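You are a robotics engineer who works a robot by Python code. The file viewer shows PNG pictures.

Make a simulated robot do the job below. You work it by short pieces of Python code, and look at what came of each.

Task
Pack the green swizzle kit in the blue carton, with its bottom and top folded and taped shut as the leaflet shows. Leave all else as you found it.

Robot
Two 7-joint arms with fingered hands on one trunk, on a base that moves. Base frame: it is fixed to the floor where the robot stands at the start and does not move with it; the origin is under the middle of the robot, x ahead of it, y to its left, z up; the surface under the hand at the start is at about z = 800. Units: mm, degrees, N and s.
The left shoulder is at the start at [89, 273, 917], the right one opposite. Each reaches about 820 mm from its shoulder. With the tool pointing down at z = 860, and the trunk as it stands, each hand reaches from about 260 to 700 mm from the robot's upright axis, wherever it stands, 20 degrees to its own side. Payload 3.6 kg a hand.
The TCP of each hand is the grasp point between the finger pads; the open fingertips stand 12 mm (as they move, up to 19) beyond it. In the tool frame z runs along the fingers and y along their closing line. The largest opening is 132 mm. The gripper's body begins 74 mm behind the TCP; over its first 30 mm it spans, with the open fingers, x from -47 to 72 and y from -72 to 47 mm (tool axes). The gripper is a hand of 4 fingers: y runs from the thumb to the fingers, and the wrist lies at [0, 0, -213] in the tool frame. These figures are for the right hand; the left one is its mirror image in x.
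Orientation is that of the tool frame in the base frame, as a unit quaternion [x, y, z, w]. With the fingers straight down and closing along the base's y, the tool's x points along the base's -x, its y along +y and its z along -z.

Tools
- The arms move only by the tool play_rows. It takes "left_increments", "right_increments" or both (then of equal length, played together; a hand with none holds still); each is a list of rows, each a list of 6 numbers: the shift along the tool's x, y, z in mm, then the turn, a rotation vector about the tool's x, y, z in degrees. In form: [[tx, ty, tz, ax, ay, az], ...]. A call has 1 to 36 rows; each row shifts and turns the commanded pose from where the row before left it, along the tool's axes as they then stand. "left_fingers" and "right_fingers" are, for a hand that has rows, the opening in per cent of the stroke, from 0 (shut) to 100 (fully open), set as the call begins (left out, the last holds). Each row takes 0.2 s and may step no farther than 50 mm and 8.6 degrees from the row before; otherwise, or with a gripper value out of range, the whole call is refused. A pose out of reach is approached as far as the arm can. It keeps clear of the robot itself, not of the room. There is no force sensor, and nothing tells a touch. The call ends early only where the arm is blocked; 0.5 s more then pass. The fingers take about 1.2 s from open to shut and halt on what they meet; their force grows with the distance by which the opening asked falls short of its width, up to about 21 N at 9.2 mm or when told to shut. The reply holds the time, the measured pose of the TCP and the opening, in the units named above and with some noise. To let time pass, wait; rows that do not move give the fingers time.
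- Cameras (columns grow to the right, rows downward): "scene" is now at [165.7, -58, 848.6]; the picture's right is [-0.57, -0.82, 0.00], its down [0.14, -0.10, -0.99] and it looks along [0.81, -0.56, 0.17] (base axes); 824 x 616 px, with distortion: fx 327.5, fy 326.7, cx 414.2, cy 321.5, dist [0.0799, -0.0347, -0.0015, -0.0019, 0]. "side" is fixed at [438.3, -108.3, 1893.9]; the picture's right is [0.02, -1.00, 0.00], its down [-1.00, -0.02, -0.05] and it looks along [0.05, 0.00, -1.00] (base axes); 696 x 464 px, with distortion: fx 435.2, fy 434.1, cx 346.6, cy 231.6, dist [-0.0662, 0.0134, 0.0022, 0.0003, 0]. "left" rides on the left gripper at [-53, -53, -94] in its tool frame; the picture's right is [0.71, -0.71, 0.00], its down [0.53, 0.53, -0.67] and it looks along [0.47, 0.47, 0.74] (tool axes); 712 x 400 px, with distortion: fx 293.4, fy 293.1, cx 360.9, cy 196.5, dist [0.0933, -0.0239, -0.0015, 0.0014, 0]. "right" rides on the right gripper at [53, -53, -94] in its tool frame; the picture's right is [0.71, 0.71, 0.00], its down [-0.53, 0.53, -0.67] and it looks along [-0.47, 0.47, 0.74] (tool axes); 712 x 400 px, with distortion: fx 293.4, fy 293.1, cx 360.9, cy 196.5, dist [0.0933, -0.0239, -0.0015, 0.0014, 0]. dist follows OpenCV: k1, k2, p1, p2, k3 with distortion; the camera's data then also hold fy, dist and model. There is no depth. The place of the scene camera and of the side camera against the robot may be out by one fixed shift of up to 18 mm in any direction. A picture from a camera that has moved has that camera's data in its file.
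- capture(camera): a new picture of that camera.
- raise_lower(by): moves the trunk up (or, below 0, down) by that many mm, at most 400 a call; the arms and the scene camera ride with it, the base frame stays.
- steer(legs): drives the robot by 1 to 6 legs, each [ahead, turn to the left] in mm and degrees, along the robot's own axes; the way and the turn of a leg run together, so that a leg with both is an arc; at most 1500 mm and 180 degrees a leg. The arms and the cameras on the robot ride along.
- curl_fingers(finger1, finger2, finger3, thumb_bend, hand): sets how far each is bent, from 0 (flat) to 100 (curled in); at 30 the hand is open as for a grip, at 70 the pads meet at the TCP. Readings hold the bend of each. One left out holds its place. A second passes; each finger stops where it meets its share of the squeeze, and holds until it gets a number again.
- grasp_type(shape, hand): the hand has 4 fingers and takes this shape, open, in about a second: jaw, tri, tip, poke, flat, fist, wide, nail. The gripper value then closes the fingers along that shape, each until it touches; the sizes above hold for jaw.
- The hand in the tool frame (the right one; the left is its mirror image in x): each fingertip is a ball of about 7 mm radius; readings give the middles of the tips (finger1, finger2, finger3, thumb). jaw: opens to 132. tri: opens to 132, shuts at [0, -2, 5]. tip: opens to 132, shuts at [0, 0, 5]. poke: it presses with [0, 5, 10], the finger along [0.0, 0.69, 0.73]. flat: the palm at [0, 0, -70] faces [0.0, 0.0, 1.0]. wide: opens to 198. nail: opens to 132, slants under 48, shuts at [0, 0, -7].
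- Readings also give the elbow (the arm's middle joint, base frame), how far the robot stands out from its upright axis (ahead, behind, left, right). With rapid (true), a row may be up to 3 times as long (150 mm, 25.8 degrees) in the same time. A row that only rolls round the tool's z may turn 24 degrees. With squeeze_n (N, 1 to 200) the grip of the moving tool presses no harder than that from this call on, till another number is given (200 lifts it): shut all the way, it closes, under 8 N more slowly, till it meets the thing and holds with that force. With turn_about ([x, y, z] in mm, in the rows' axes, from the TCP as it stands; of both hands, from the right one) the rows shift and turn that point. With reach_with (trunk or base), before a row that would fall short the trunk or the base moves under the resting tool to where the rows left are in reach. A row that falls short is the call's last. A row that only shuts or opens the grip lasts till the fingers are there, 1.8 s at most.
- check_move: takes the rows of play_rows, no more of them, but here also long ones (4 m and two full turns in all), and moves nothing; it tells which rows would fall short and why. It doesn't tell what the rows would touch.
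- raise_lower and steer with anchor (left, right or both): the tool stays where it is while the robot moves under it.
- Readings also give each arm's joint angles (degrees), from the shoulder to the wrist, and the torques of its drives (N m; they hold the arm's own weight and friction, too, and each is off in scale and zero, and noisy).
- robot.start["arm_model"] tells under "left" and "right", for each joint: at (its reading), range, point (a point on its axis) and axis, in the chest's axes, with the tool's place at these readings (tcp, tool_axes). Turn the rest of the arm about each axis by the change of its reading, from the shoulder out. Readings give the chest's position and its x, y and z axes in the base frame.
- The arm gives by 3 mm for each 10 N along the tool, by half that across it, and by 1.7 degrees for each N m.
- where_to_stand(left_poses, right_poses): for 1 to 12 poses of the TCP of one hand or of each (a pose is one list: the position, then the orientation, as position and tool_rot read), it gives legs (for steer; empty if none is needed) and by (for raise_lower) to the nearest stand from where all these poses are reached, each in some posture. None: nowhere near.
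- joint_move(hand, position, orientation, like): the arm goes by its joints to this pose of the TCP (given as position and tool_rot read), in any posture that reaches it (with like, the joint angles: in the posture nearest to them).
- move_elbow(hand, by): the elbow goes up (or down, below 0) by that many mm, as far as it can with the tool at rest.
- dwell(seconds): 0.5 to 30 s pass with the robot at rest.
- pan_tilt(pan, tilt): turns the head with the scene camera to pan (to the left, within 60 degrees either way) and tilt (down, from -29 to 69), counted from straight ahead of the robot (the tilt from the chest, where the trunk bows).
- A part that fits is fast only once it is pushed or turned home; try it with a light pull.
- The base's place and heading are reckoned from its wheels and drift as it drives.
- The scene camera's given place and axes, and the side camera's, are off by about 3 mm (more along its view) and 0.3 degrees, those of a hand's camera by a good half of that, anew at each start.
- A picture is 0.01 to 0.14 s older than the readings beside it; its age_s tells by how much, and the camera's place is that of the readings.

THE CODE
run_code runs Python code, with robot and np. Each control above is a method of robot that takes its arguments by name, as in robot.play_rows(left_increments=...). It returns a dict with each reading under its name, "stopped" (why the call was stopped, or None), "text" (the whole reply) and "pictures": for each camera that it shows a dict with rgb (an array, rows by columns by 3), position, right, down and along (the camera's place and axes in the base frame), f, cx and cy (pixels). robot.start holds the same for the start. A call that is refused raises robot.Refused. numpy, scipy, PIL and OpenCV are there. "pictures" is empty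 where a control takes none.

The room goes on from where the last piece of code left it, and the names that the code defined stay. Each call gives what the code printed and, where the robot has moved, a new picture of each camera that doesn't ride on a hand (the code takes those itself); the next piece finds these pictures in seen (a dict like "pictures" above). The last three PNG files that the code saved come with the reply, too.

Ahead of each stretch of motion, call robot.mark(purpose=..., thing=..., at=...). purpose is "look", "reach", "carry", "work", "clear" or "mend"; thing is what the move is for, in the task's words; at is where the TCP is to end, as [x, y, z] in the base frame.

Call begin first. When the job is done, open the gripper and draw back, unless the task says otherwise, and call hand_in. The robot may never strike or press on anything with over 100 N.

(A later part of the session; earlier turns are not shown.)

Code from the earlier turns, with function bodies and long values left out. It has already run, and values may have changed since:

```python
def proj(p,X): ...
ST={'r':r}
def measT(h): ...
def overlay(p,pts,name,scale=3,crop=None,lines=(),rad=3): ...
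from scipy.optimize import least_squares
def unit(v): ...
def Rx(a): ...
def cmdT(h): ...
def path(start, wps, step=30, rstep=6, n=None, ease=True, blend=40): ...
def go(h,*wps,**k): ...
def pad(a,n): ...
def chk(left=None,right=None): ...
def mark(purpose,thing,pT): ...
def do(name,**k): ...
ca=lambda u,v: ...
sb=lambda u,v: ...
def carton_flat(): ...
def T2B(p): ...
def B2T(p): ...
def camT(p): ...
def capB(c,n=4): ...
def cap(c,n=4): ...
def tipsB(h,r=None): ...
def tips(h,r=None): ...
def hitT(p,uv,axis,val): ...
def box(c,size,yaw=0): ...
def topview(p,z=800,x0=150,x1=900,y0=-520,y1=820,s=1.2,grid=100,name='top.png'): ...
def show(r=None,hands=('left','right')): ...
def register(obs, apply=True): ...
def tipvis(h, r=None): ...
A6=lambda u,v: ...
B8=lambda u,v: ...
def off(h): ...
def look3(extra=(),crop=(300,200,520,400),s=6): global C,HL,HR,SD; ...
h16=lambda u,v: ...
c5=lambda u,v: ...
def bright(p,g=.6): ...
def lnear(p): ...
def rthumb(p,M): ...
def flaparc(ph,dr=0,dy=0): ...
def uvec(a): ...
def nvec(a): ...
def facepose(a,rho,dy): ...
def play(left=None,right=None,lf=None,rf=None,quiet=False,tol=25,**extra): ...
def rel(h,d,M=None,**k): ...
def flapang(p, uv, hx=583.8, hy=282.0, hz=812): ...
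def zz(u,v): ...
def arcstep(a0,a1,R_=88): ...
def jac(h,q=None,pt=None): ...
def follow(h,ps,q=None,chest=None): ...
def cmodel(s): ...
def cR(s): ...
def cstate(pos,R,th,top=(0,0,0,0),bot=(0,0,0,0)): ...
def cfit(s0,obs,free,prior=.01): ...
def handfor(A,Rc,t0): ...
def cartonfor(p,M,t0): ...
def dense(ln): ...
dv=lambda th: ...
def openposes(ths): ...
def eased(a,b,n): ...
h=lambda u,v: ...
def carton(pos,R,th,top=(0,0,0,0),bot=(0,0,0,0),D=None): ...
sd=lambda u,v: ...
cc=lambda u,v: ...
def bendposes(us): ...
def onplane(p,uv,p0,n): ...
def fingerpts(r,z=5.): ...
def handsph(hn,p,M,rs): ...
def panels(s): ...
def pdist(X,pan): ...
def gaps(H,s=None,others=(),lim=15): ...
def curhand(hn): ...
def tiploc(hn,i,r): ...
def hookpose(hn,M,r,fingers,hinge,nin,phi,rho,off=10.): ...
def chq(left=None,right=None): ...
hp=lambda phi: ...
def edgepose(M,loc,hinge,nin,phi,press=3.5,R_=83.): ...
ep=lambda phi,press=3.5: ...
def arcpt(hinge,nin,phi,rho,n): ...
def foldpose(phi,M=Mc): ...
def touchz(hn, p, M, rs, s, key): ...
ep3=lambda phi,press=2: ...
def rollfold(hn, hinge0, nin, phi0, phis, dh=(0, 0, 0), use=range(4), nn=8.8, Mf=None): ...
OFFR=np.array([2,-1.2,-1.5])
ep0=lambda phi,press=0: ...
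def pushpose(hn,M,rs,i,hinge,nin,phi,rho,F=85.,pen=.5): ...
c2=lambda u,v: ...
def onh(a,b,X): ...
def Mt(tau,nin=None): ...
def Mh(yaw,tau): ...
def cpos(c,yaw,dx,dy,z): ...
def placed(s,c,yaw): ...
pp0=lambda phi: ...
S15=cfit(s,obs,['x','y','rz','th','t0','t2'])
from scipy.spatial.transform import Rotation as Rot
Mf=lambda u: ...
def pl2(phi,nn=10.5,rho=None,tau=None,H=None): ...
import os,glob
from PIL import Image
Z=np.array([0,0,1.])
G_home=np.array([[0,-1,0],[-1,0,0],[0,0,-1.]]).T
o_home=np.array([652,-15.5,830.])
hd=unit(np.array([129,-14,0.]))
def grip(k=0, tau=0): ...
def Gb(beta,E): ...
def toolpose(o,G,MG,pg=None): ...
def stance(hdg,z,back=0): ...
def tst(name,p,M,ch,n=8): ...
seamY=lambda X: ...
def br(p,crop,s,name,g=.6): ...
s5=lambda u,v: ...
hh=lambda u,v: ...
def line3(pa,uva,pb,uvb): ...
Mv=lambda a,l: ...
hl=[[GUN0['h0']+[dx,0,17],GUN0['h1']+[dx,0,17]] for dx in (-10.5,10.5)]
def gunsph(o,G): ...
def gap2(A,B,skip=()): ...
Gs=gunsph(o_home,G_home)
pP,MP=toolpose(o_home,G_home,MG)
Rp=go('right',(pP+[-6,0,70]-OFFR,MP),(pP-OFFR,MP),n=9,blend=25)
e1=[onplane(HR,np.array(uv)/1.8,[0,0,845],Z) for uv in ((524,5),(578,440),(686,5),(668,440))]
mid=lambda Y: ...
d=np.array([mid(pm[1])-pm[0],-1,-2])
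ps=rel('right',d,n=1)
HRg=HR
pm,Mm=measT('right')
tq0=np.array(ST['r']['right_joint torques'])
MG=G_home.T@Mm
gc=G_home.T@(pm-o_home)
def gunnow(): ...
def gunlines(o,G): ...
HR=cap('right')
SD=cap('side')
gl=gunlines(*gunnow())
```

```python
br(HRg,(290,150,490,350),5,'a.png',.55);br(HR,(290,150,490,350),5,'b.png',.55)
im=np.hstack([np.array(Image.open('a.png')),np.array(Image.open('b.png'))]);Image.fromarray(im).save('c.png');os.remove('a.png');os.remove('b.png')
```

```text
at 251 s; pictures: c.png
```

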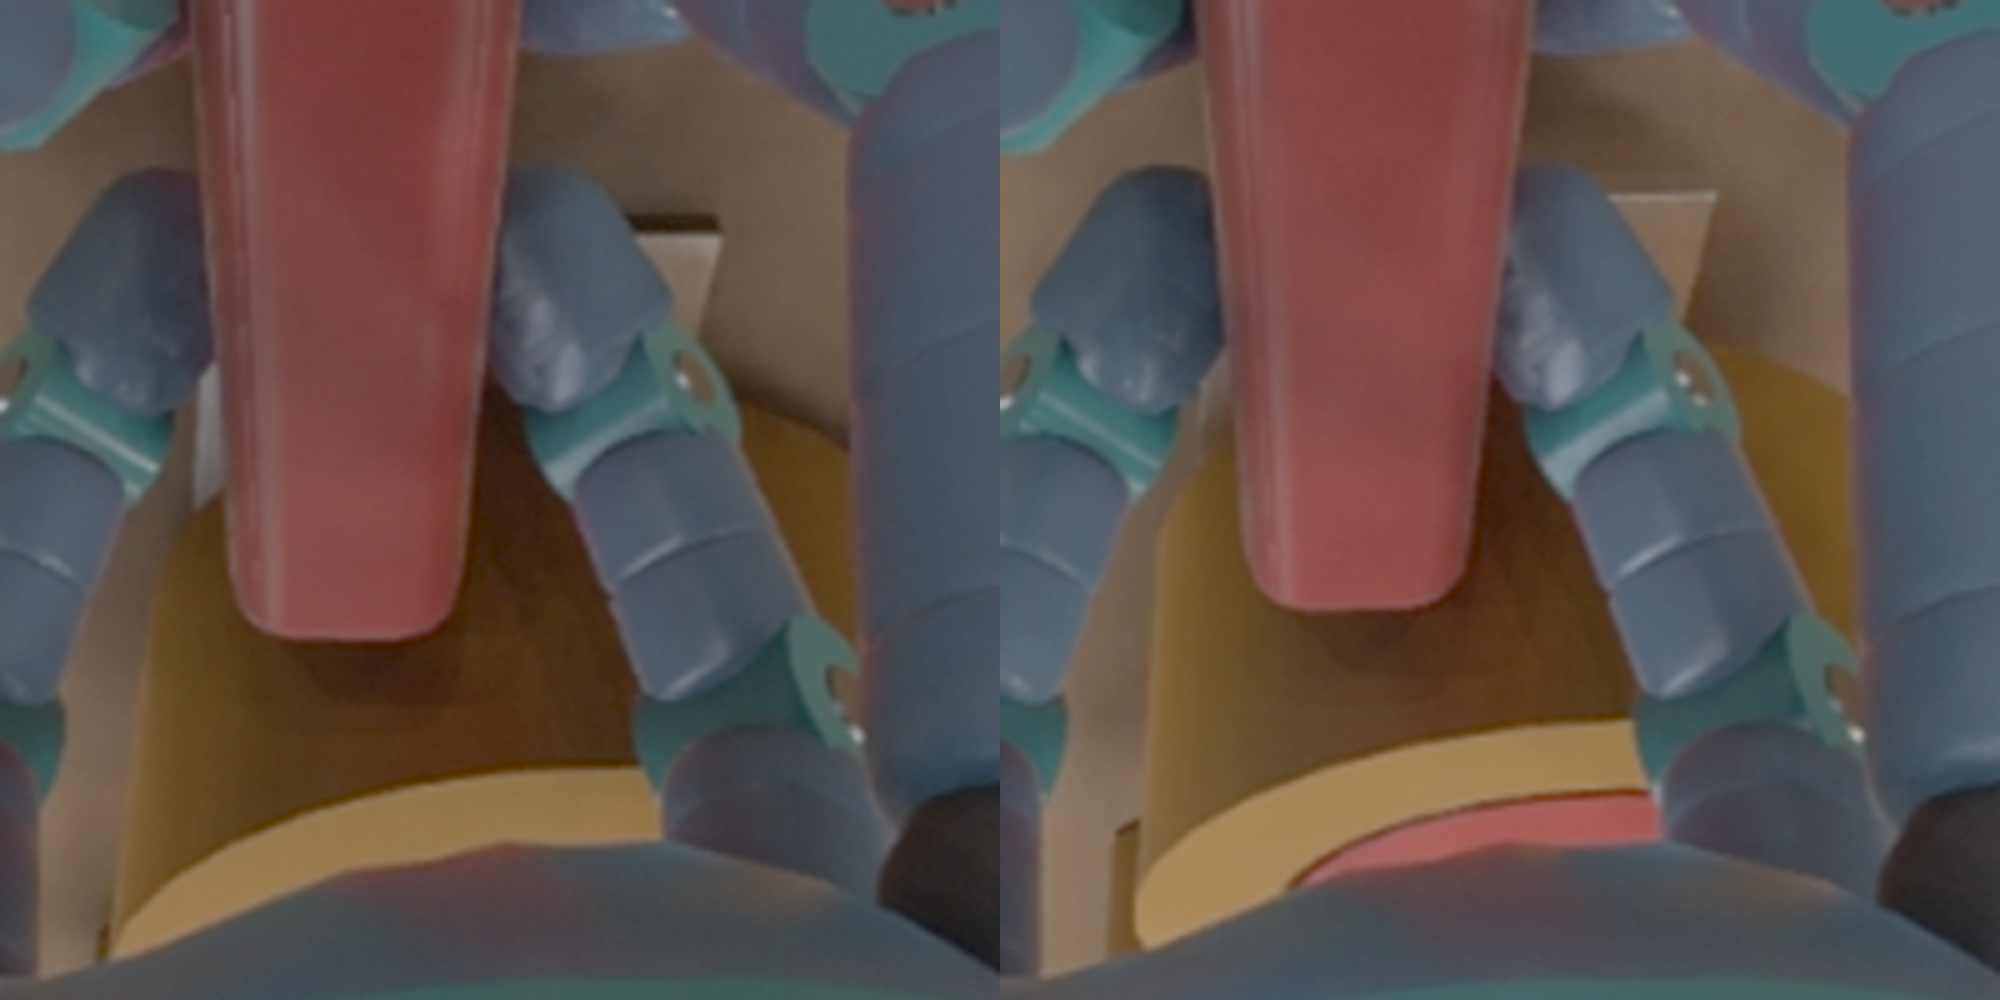

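```python
z5=lambda u,v:np.array([290+u/5,150+v/5])
ref={'plate':(z5(722,235),803),'hl':(z5(255,637),846),'hr':(z5(430,637),846),'roller':(z5(98,932),805),'apex':(z5(590,766),854)}
GP={k:G_home.T@(onplane(HRg,uv,[0,0,z],Z)-o_home) for k,(uv,z) in ref.items()};print({k:v.round(1).tolist() for k,v in GP.items()})
MG0,gc0=MG.copy(),gc.copy()
def gtrack(pic,ob,side=None,apply=True,w=None):
    p,M=measT('right')
    def pose(x):
        G=M@MG0.T@Rot.from_rotvec(np.radians(x[:3])).as_matrix();return p+M@MG0.T@x[3:]-G@gc0,G
    def res(x):
        o,G=pose(x);r=[]
        for k,uv in ob.items():
            d=proj(pic,o+G@GP[k])[0]-uv;r+=list(d*([.1,1] if k=='apex' else [1,1]))
        for pc_,X,uv in (side or []): r+=list(proj(pc_,o+G@np.array(X,float))[0]-uv)
        return np.r_[r,.03*x[:3],.35*x[3:]]
    s=least_squares(res,np.zeros(6));print('in hand rot',s.x[:3].round(1),'shift',s.x[3:].round(1),'res',s.fun[:-6].round(1))
    o,G=pose(s.x)
    if apply: globals()['MG']=G.T@M;globals()['gc']=G.T@(p-o)
    return o,G
o,G=gtrack(HR,{'plate':z5(718,193),'hl':z5(272,608),'hr':z5(440,608),'roller':z5(115,830),'apex':z5(600,720)});print(o,G)
# carton now
SD=cap('side');br(SD,(280,195,440,375),7,'a.png',.7)
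```

```text
{'plate': [184.6, 56.1, 27.0], 'hl': [168.5, 8.4, -16.0], 'hr': [170.2, 24.4, -16.0], 'roller': [5.3, -12.3, 25.0], 'apex': [163.6, 39.7, -24.0]}
in hand rot [ 2.1  5.  -0.4] shift [-0.8  1.6 -1.4] res [-0.   0.1 -0.1  0.3  0.  -0.6  0.   0.  -0.1  0.1]
[645.6 -14.3 850.6] [[ 0.  -1.   0. ]
 [-1.  -0.  -0.1]
 [ 0.1 -0.  -1. ]]
at 251 s; pictures: a.png
```

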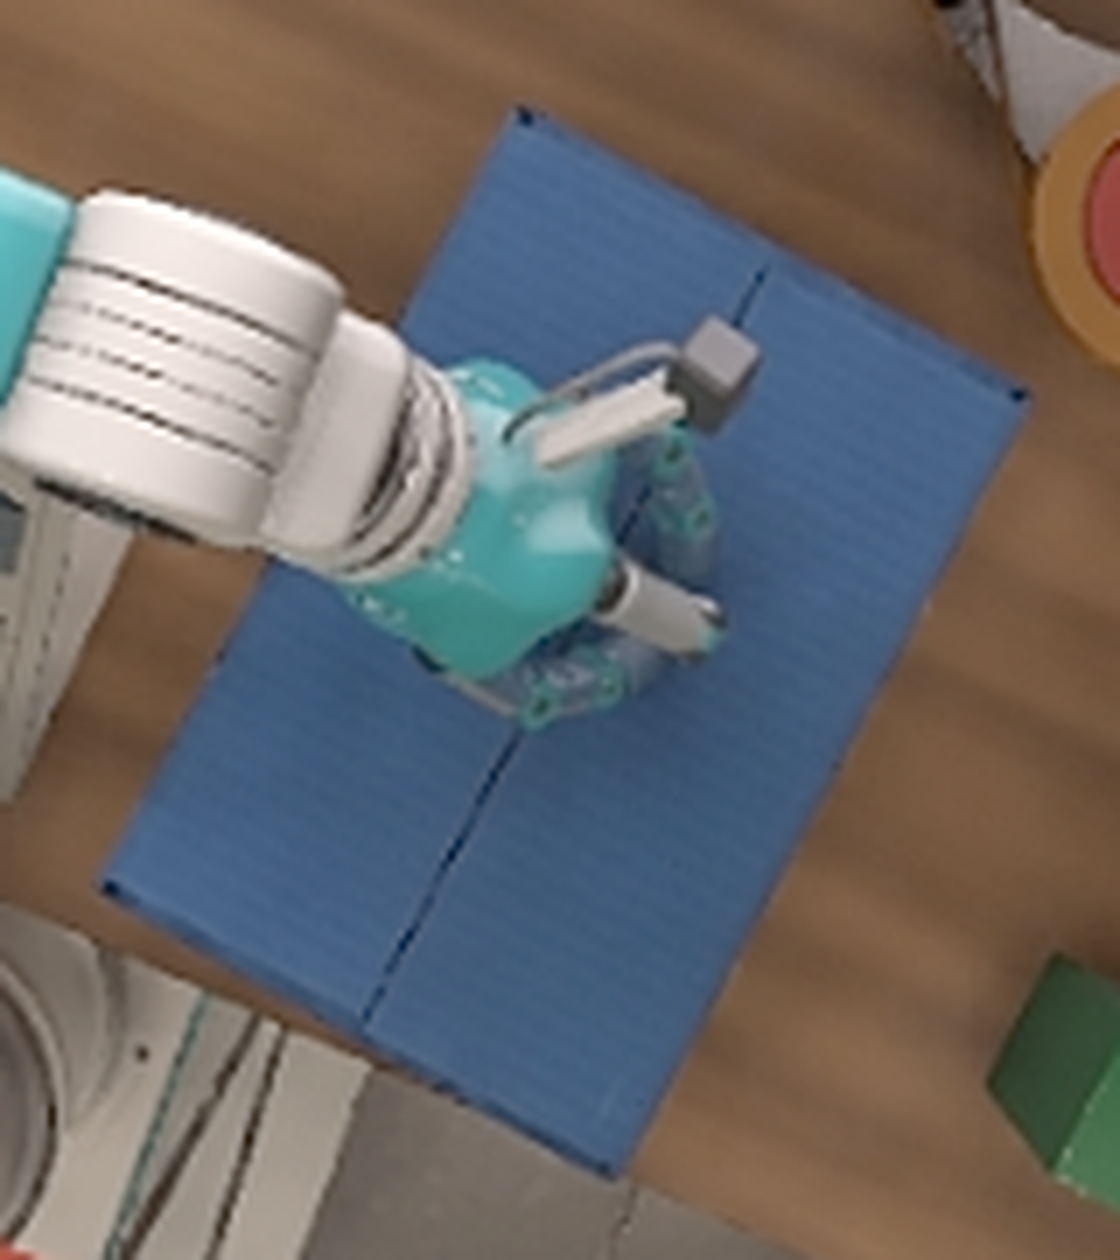

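```python
s7=lambda u,v:(280+u/7-.43,195+v/7-.43)
s=dict(S15);s['t1']=s['t3']=s['t0']=s['t2']=90
S16=cfit(s,[(SD,'Ct',s7(524,112)),(SD,'Bt',s7(1022,394)),(SD,'Dt',s7(108,888)),(SD,'At',s7(608,1172))],['x','y','rz','th'])
P,l=cmodel(S16);Mfar=(P['Bt']+P['Ct'])/2;Mnear=(P['At']+P['Dt'])/2;print(Mfar,Mnear)
HL=cap('left');overlay(HL,tips('left'),'a.png',1.6,lines=l)
C=cap('scene');overlay(C,tips('left'),'c.png',1.6,lines=l)
E=unit(Mfar-Mnear);E[2]=0;N0=np.cross(Z,E);N2=-N0
def gp(o,G,off=OFFR): p,M=toolpose(o,G,MG);return p-off,M
oA=Mfar+40*E-52*Z;GA=Gb(108,E);pA,MA=gp(oA,GA);print(pA)
pc,Mc=cmdT('right')
wps=[]
for t,b,p in ((6,262,(610,-226,950)),(25,232,(578,-205,1030)),(48,195,(562,-160,1090)),(70,160,(572,-100,1125)),(86,128,(606,-35,1138))):
    wps.append((np.array(p,float),Rx(t-90)@Gb(b,E)@MG))
Rp=path((pc,Mc),wps+[(pA,MA)],step=34,rstep=7.6,blend=30);print(len(Rp),chq(right=Rp))
Hl=curhand('left')
for (p,M),f in list(zip(Rp,follow('right',Rp)))[::2]:
    G=M@MG.T;gs=gunsph(p-G@gc,G);print(p.round().tolist(),f[0].round().tolist(),'maxX',gs[0][:,0].max().round(),'minz',gs[0][:,2].min().round(),gap2(gs,Hl)[0],gap2(handsph('right',p,M,20),Hl)[0],gaps(gs,S16,lim=40))
```

```text
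{'x': 250.8, 'y': -57.2, 'rz': -0.1, 'th': 88.7}
res [('Ct', [0.0, -0.3]), ('Bt', [0.3, -0.3]), ('Dt', [-0.4, 0.0]), ('At', [0.1, 0.5])]
axes [[0.997, -0.075, 0.0], [0.075, 0.997, 0.0], [0.0, 0.0, 1.0]]
[518.9   7.7 988.2] [259.2  27.3 988.2]
[ 634.5    2.6 1137.6]
27 right hand would fall short: row 10, 11, 12, 13, 14, 15, 16, 17, 18, 19, 20, 21, 22, 23, 24, 25, 26, 27 (row 10: joint 7 at its end (1 is at the shoulder); short by 3.0 m
[632.0, -228.0, 882.0] [53.0, 49.0, -40.0, 52.0, 68.0, -88.0, -133.0] maxX 642.0 minz 844.0 178.2 229.2 {'W0': (37.3, 'roll'), 'W1': (37.3, 'roll'), 'b1': (38.9, 'roll')}
[613.0, -226.0, 939.0] [50.0, 57.0, -33.0, 62.0, 77.0, -93.0, -136.0] maxX 630.0 minz 913.0 128.3 236.1 {'W0': (17.4, 'roll'), 't0': (28.2, 'roll'), 'W1': (17.4, 'roll'), 't1': (26.1, 'roll'), 'b1': (38.3, 'roll')}
[598.0, -218.0, 980.0] [49.0, 61.0, -28.0, 67.0, 85.0, -95.0, -147.0] maxX 630.0 minz 956.0 71.5 228.8 {'W0': (-1.7, 'plate'), 't0': (4.4, 'roll'), 'W1': (1.7, 'roll'), 't1': (4.3, 'roll'), 't2': (22.4, 'roller')}
[584.0, -209.0, 1014.0] [48.0, 62.0, -24.0, 68.0, 92.0, -99.0, -159.0] maxX 632.0 minz 991.0 33.4 210.7 {'W0': (33.7, 'plate'), 't0': (33.7, 'plate'), 'W1': (36.4, 'plate'), 't1': (38.5, 'plate')}
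[575.0, -196.0, 1042.0] [47.0, 63.0, -20.0, 70.0, 99.0, -101.0, -170.0] maxX 636.0 minz 1014.0 34.7 190.5 {}
[569.0, -180.0, 1063.0] [40.0, 51.0, 5.0, 75.0, 88.0, -113.0, -172.0] maxX 641.0 minz 1023.0 56.5 175.3 {}
[564.0, -164.0, 1084.0] [40.0, 47.0, 11.0, 83.0, 90.0, -115.0, -172.0] maxX 642.0 minz 1027.0 84.8 159.2 {}
[565.0, -144.0, 1100.0] [40.0, 42.0, 17.0, 89.0, 91.0, -115.0, -172.0] maxX 645.0 minz 1020.0 86.1 142.4 {}
[568.0, -121.0, 1113.0] [40.0, 36.0, 22.0, 95.0, 91.0, -115.0, -172.0] maxX 647.0 minz 1010.0 76.6 125.3 {}
[574.0, -98.0, 1125.0] [42.0, 32.0, 26.0, 96.0, 94.0, -115.0, -172.0] maxX 647.0 minz 1002.0 61.9 110.3 {'W0': (34.1, 'plate'), 't0': (34.1, 'plate'), 'W1': (36.9, 'roll'), 't1': (39.3, 'plate')}
[587.0, -70.0, 1131.0] [32.0, 30.0, 16.0, 100.0, 98.0, -103.0, -172.0] maxX 650.0 minz 990.0 33.0 99.7 {'W0': (-2.2, 'roll'), 't0': (-1.9, 'roll'), 'W1': (-2.0, 'roll'), 't1': (1.3, 'roll')}
[602.0, -43.0, 1136.0] [25.0, 22.0, 15.0, 101.0, 96.0, -103.0, -172.0] maxX 651.0 minz 977.0 24.6 93.7 {'W0': (-6.0, 'roller'), 't0': (-11.7, 'roller'), 'W1': (10.7, 'roll'), 't1': (-13.3, 'roller'), 't2': (27.6, 'plate')}
[621.0, -15.0, 1138.0] [81.0, 88.0, -94.0, 116.0, 59.0, 14.0, -151.0] maxX 659.0 minz 952.0 76.0 96.2 {'W0': (31.8, 'roller'), 't0': (20.8, 'roller'), 'W1': (-10.3, 'roller'), 't1': (17.8, 'roller'), 't2': (21.0, 'plate')}
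[635.0, 3.0, 1138.0] [86.0, 63.0, -105.0, 66.0, 26.0, 66.0, -145.0] maxX 690.0 minz 938.0 118.7 102.5 {'W1': (23.5, 'roller')}
at 251 s; pictures: scene, side, a.png, c.png
```

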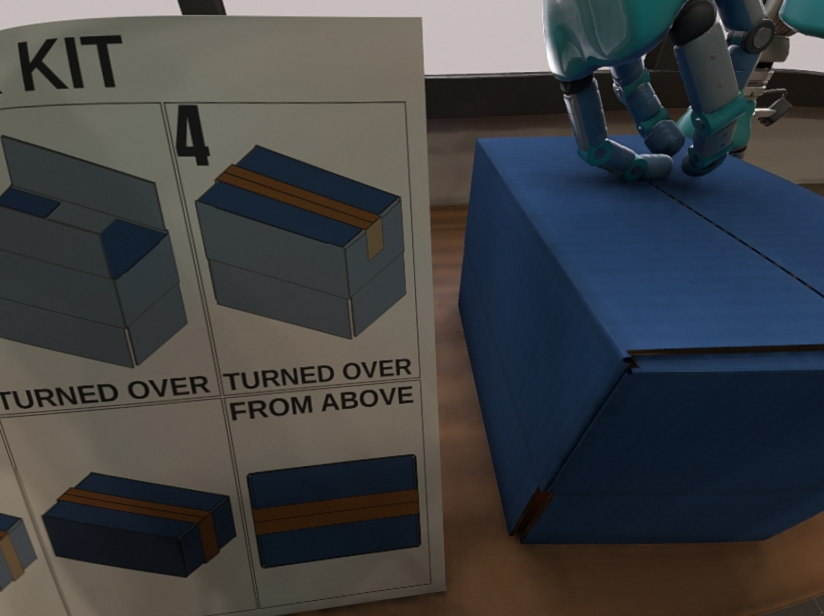

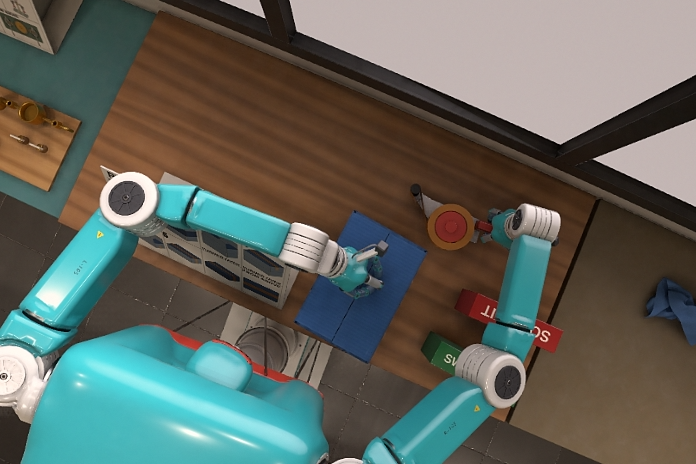

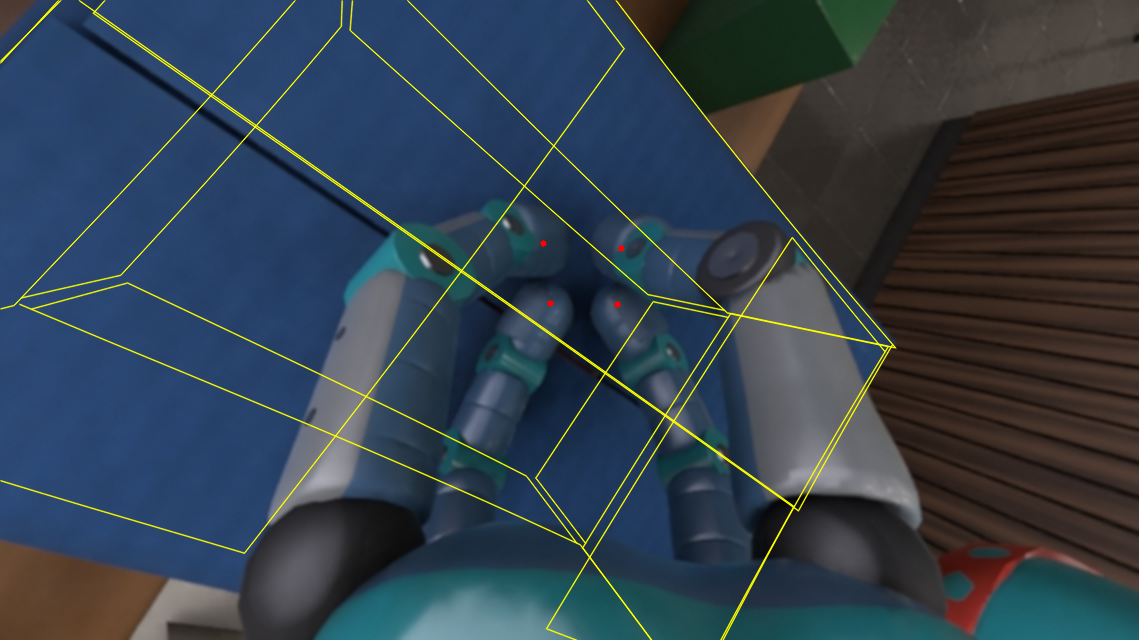

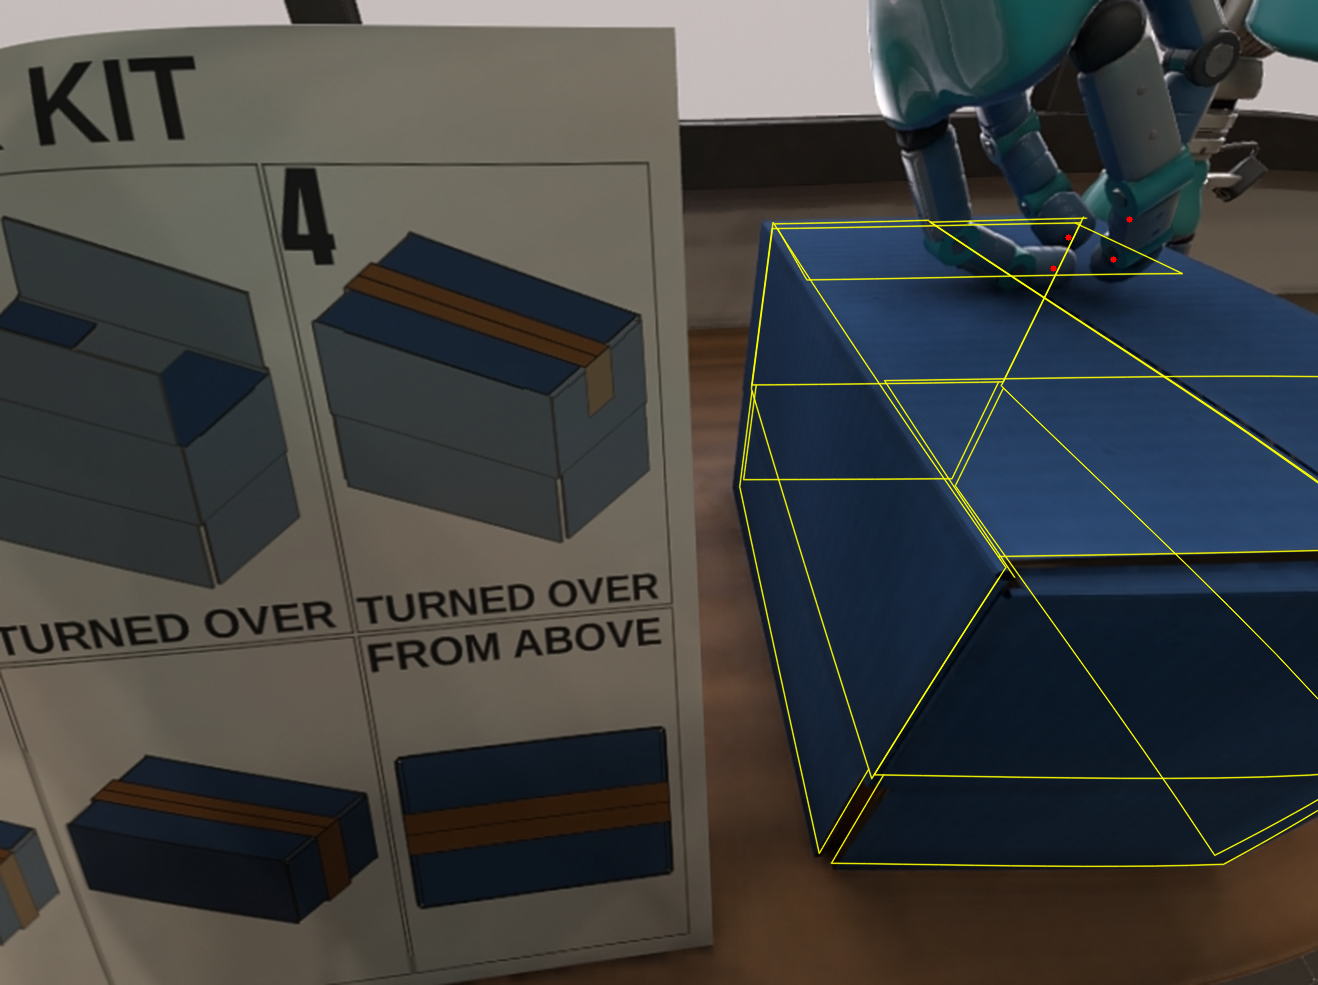

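```python
Mfar=np.array([519,9.7,988.2]);Mnear=np.array([259,28,988.2]);E=unit(Mfar-Mnear);N0=np.cross(Z,E);N2=-N0
oA=Mfar+42*E-52*Z;GA=Gb(104,E);pA,MA=gp(oA,GA);print(pA)
wps=[]
for t,b,p in ((6,-80,(618,-226,930)),(24,-48,(575,-205,1000)),(46,-10,(545,-165,1070)),(68,30,(545,-105,1115)),(86,72,(585,-35,1140))):
    wps.append((np.array(p,float),Rx(t-90)@Gb(b,E)@MG))
Rp=path((pc,Mc),wps+[(pA,MA)],step=34,rstep=7.8,blend=30);print(len(Rp),chq(right=Rp))
for (p,M),f in list(zip(Rp,follow('right',Rp)))[::2]:
    G=M@MG.T;gs=gunsph(p-G@gc,G);print(p.round().tolist(),f[0].round().tolist(),'maxX',gs[0][:,0].max().round(),'minz',gs[0][:,2].min().round(),gap2(gs,Hl)[0],gap2(handsph('right',p,M,20),Hl)[0],gaps(gs,S16,lim=40))
```

```text
[ 622.5    6.1 1142.6]
31 every row is in reach
[633.0, -228.0, 881.0] [53.0, 49.0, -39.0, 51.0, 68.0, -87.0, -130.0] maxX 652.0 minz 845.0 181.0 231.3 {}
[617.0, -225.0, 930.0] [49.0, 55.0, -31.0, 61.0, 77.0, -91.0, -119.0] maxX 671.0 minz 909.0 147.9 235.5 {}
[599.0, -217.0, 961.0] [45.0, 59.0, -25.0, 67.0, 84.0, -94.0, -105.0] maxX 698.0 minz 937.0 141.9 221.1 {}
[582.0, -208.0, 989.0] [40.0, 61.0, -18.0, 73.0, 90.0, -94.0, -90.0] maxX 721.0 minz 958.0 137.5 209.8 {}
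[569.0, -197.0, 1014.0] [37.0, 63.0, -13.0, 77.0, 97.0, -94.0, -74.0] maxX 741.0 minz 981.0 137.1 194.6 {}
[559.0, -183.0, 1038.0] [35.0, 63.0, -9.0, 79.0, 103.0, -93.0, -59.0] maxX 755.0 minz 1008.0 139.8 185.0 {}
[549.0, -170.0, 1062.0] [31.0, 64.0, -5.0, 83.0, 109.0, -90.0, -43.0] maxX 760.0 minz 1038.0 146.8 167.4 {}
[545.0, -152.0, 1080.0] [30.0, 64.0, -4.0, 85.0, 113.0, -88.0, -29.0] maxX 760.0 minz 1064.0 135.1 144.3 {}
[545.0, -133.0, 1094.0] [30.0, 63.0, -4.0, 86.0, 118.0, -85.0, -14.0] maxX 753.0 minz 1045.0 112.5 124.7 {}
[545.0, -113.0, 1109.0] [29.0, 62.0, -4.0, 88.0, 122.0, -80.0, 0.0] maxX 735.0 minz 1017.0 83.3 108.1 {}
[553.0, -92.0, 1120.0] [31.0, 60.0, -6.0, 88.0, 125.0, -77.0, 14.0] maxX 719.0 minz 984.0 67.7 94.9 {}
[566.0, -69.0, 1128.0] [34.0, 58.0, -10.0, 85.0, 128.0, -75.0, 27.0] maxX 710.0 minz 955.0 70.7 82.4 {}
[579.0, -46.0, 1136.0] [37.0, 56.0, -12.0, 83.0, 131.0, -71.0, 39.0] maxX 707.0 minz 937.0 85.6 76.6 {}
[594.0, -25.0, 1141.0] [40.0, 54.0, -16.0, 80.0, 133.0, -69.0, 52.0] maxX 701.0 minz 927.0 102.0 83.1 {}
[612.0, -6.0, 1142.0] [45.0, 51.0, -21.0, 74.0, 135.0, -69.0, 64.0] maxX 692.0 minz 929.0 115.8 92.0 {}
[623.0, 6.0, 1143.0] [48.0, 50.0, -24.0, 71.0, 137.0, -69.0, 71.0] maxX 685.0 minz 938.0 113.1 91.7 {'W1': (25.3, 'roller')}
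at 251 s; pictures: scene, side
```

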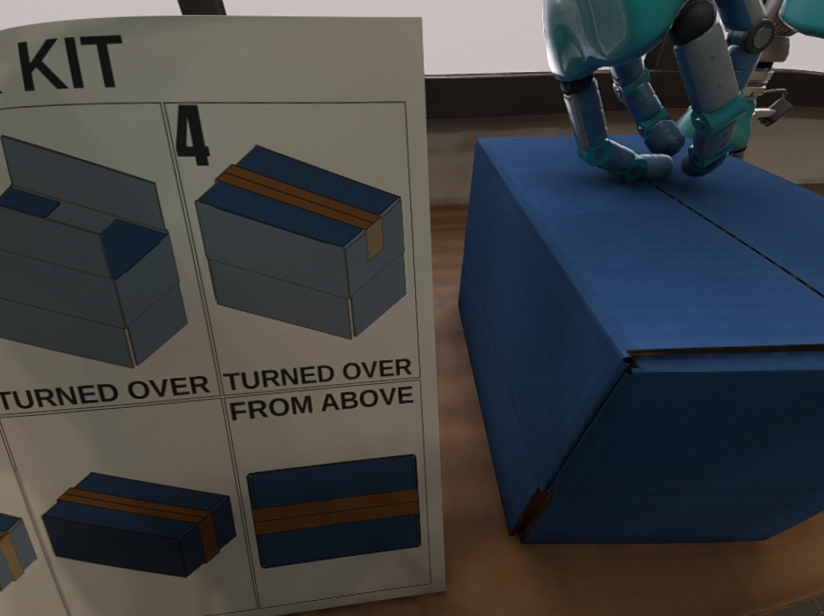

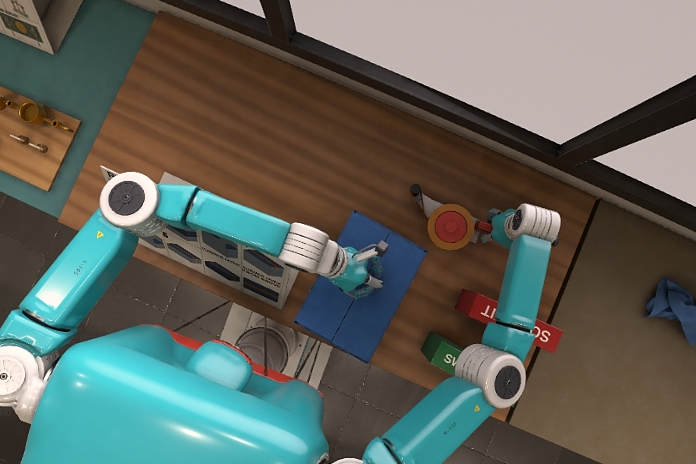

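```python
oA=Mfar+60*E-50*Z;GA=Gb(100,E);pA,MA=gp(oA,GA)
Rp=path((pc,Mc),wps+[(pA,MA)],step=34,rstep=8.0,blend=30);print(len(Rp),chq(right=Rp))
mark('carry','tape gun',pA)
play(right=Rp)
def gunlook(sc=(300,0,824,400),sd=(330,170,480,320)):
    global HR,SD,C,HL
    HR=cap('right');SD=cap('side');C=cap('scene');HL=cap('left');gl=gunlines(*gunnow())
    br(HR,(290,150,490,350),5,'b.png',.6);overlay(SD,tips('right'),'a.png',7,sd,lines=gl);overlay(C,tips('right'),'c.png',2.5,sc,lines=gl)
gunlook()
```

```text
30 every row is in reach
t 257.2 stopped None []
right T [ 624.4    6.8 1148.2] x [0.76, -0.0, 0.65] y [0.65, -0.13, -0.75] z [0.09, 0.99, -0.1] w 31.9 jaw [62.0, 62.0, 62.0, 60.0]
   err [-1.7  0.9 -0.3] [-0.  -0.2  0. ] q [49.4, 50.9, -25.5, 71.0, 138.7, -68.3, 67.2] elb [ 330.5 -274.3 1110.6] leaf 330 tq [15.81, 8.31, 6.59, 3.51, 1.25, 0.58, -0.1]
chest [  42.4  188.8 1205.5] heading 4.2
at 257 s; pictures: scene, side, b.png, a.png, c.png
```

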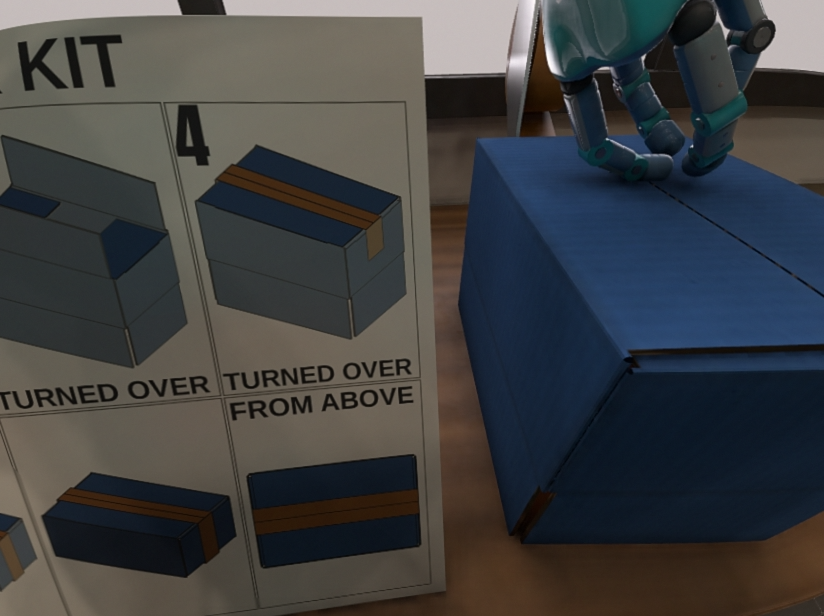

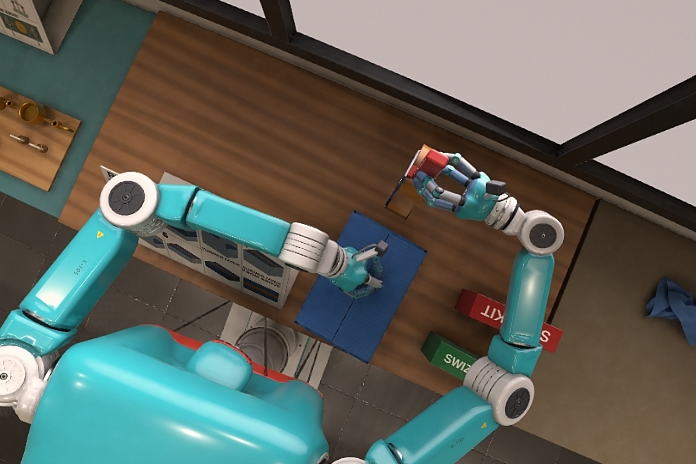

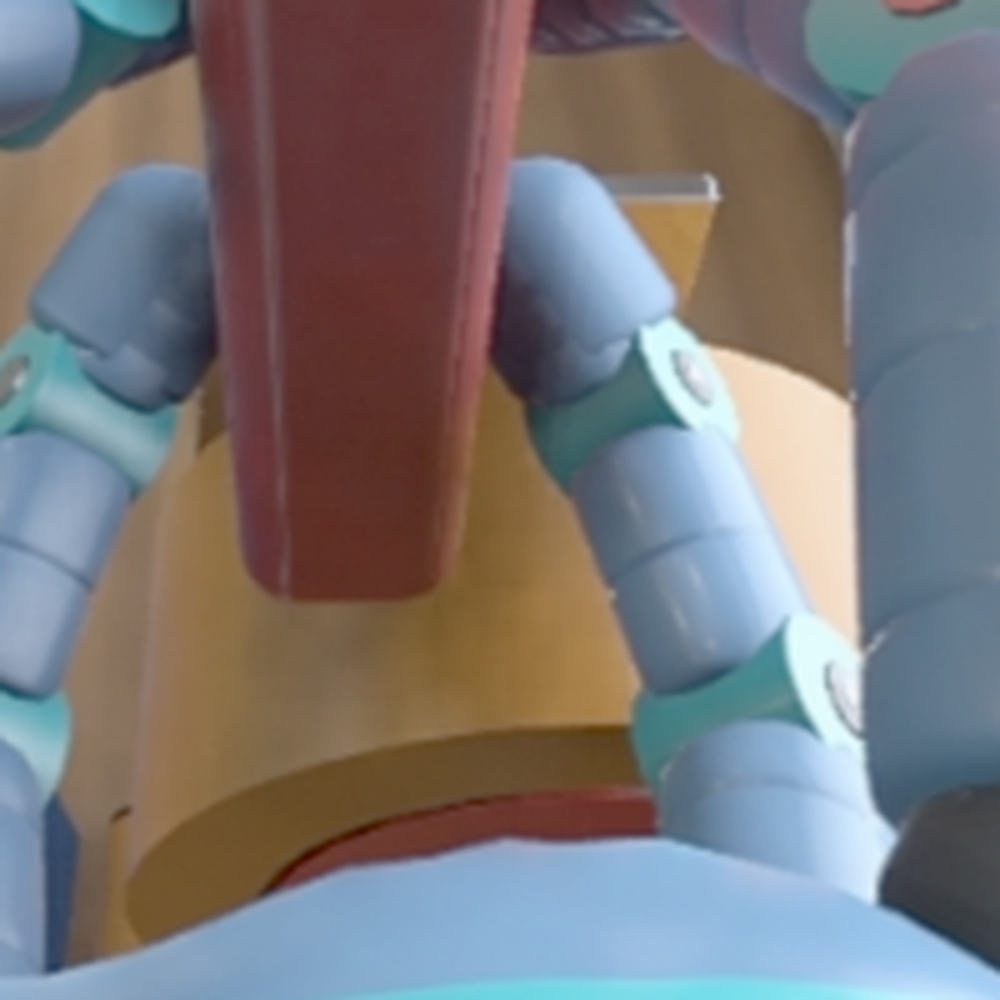

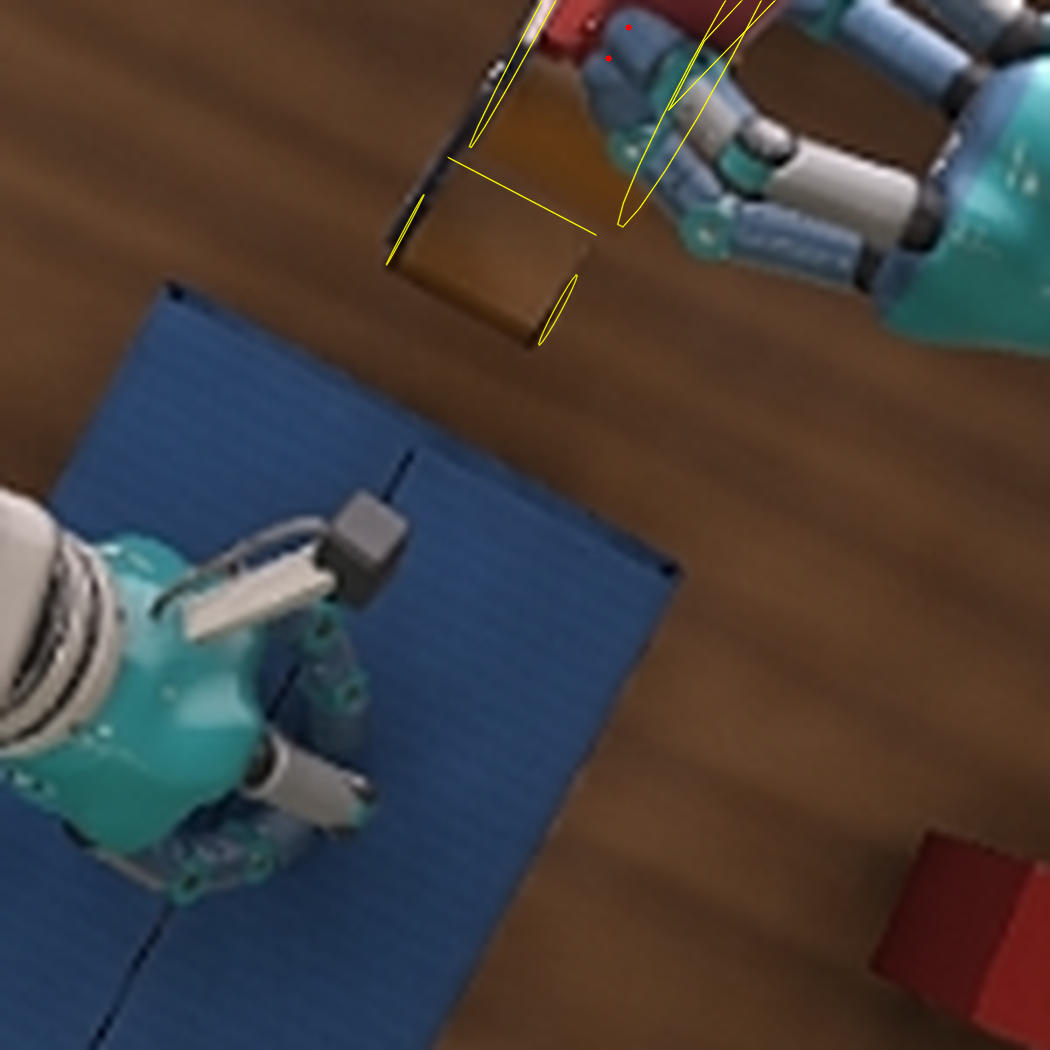

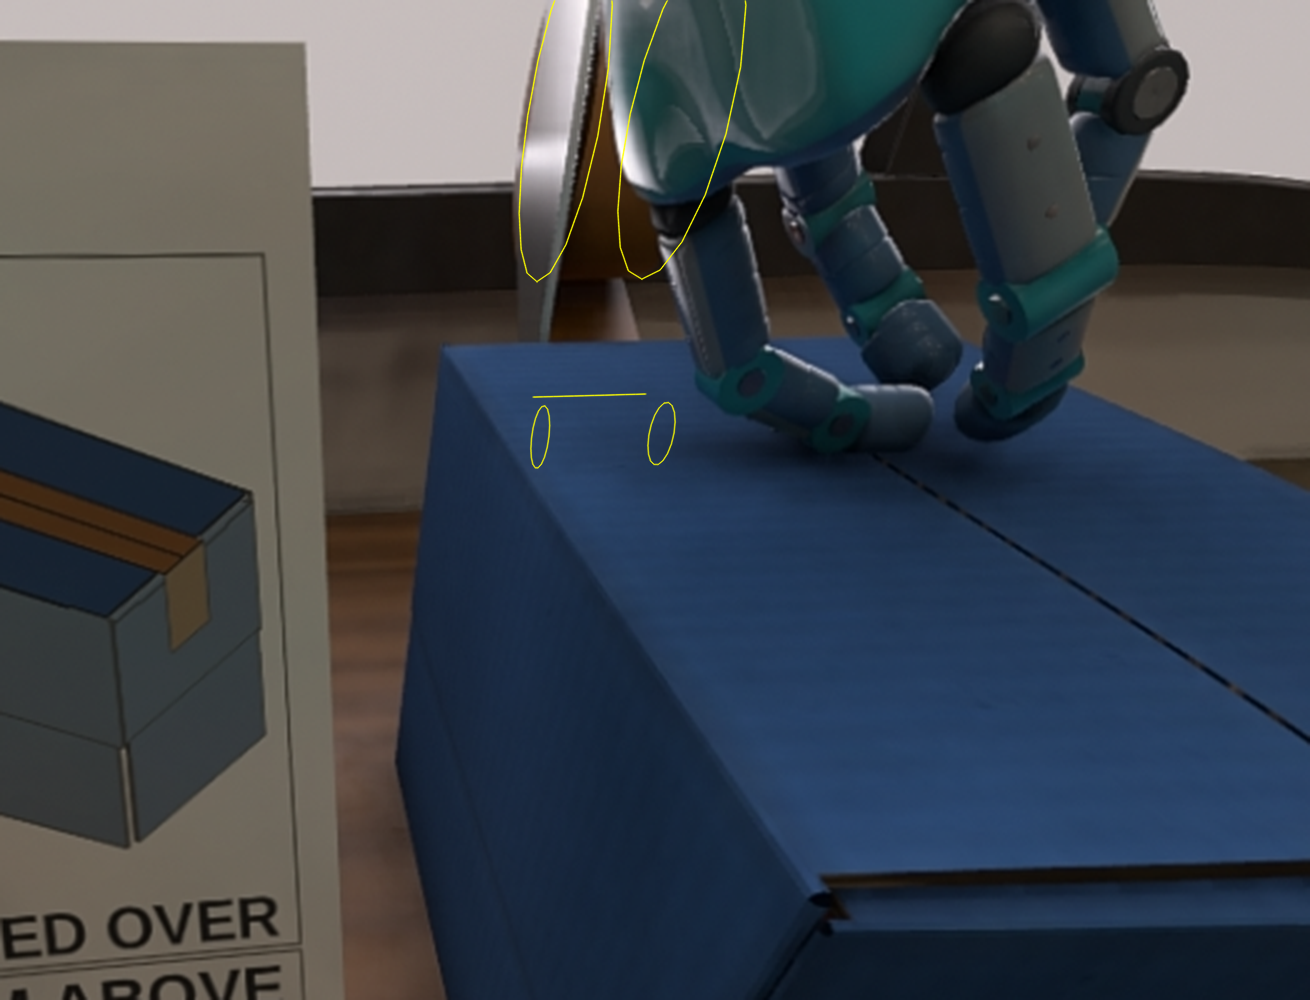

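```python
sq=lambda u,v,c=(330,170):np.array([c[0]+u/7-.43,c[1]+v/7-.43])
o,G=gtrack(HR,{'plate':z5(718,197),'hl':z5(268,600),'hr':z5(432,600),'roller':z5(112,822),'apex':z5(570,725)},[(SD,(-2,-12.3,29),sq(388,262)),(SD,(-2,-12.3,-25),sq(535,348))])
print(o,(o-Mfar)@E,(o-Mfar)@N0,G.round(3))
OFFG=np.array([-1.2,.7,-.3])
def wallpose(d,z,beta,lat=0): return gp(Mfar+d*E+lat*N0+(z-Mfar[2])*Z,Gb(beta,E),OFFG)
def gstate():
    o,G=gunnow();tq=ST['r']['right_joint torques']
    print('roller far',((o-Mfar)@E).round(1),'near',((o-Mnear)@E).round(1),'lat',((o-Mfar)@N0).round(1),'z',o[2].round(1),'beta',np.degrees(np.arctan2(G[2,0],-G[:,0]@E)).round(1),'tq',tq)
gstate()
Rp=go('right',wallpose(22,937,108),n=5,ease=False)+[wallpose(14,937,108),wallpose(10,937,108),wallpose(8,937,108)]
print(chq(right=Rp))
mark('work','tape',Rp[-1][0])
play(left=rel('left',[0,0,-3],n=1),right=Rp);gstate()
gunlook()
```

```text
in hand rot [ 0.8  4.8 -0.1] shift [ 0.6  0.5 -1.3] res [ 0.6 -0.  -0.7  0.4  0.2  0.2  0.2  0.8  0.3 -0.9 -1.3  0.2 -0.6 -0.1]
[574.1   7.5 941. ] 55.14513294551796 1.686847495209843 [[ 0.2  1.   0.1]
 [-0.  -0.1  1. ]
 [ 1.  -0.2 -0. ]]
roller far 55.1 near 315.8 lat 1.7 z 941.0 beta 100.1 tq [15.81, 8.31, 6.59, 3.51, 1.25, 0.58, -0.1]
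every row is in reach
t 259.3 stopped None []
left T [ 411.7    3.  1006.2] x [-1.0, 0.06, -0.01] y [0.06, 0.76, -0.65] z [-0.03, -0.65, -0.76] w 12.0 jaw [66.0, 67.0, 66.0, 66.0]
   err [0.5 0.4 8. ] [-0.1 -0.1 -0.1] q [83.5, 8.1, -72.3, 83.0, -93.5, 50.3, -10.6] elb [ 364.6  422.8 1172.4] leaf 85 tq [6.28, 3.02, -3.29, -1.55, -0.67, 1.41, -0.07]
right T [ 604.8    5.2 1135.2] x [0.83, -0.0, 0.56] y [0.55, -0.11, -0.83] z [0.06, 0.99, -0.09] w 31.4 jaw [62.0, 62.0, 62.0, 61.0]
   err [-1.7 -0.1 -0.4] [ 0.2 -0.9 -0.2] q [46.0, 51.9, -25.3, 74.6, 140.7, -68.0, 72.5] elb [ 320.3 -281.3 1102.9] leaf 316 tq [14.08, 8.43, 6.2, 3.95, 1.65, -0.14, 0.44]
chest [  42.6  190.1 1205.8] heading 4.2
roller far 10.6 near 271.3 lat 0.2 z 935.7 beta 107.1 tq [14.08, 8.43, 6.2, 3.95, 1.65, -0.14, 0.44]
at 259 s; pictures: scene, side, b.png, a.png, c.png
```

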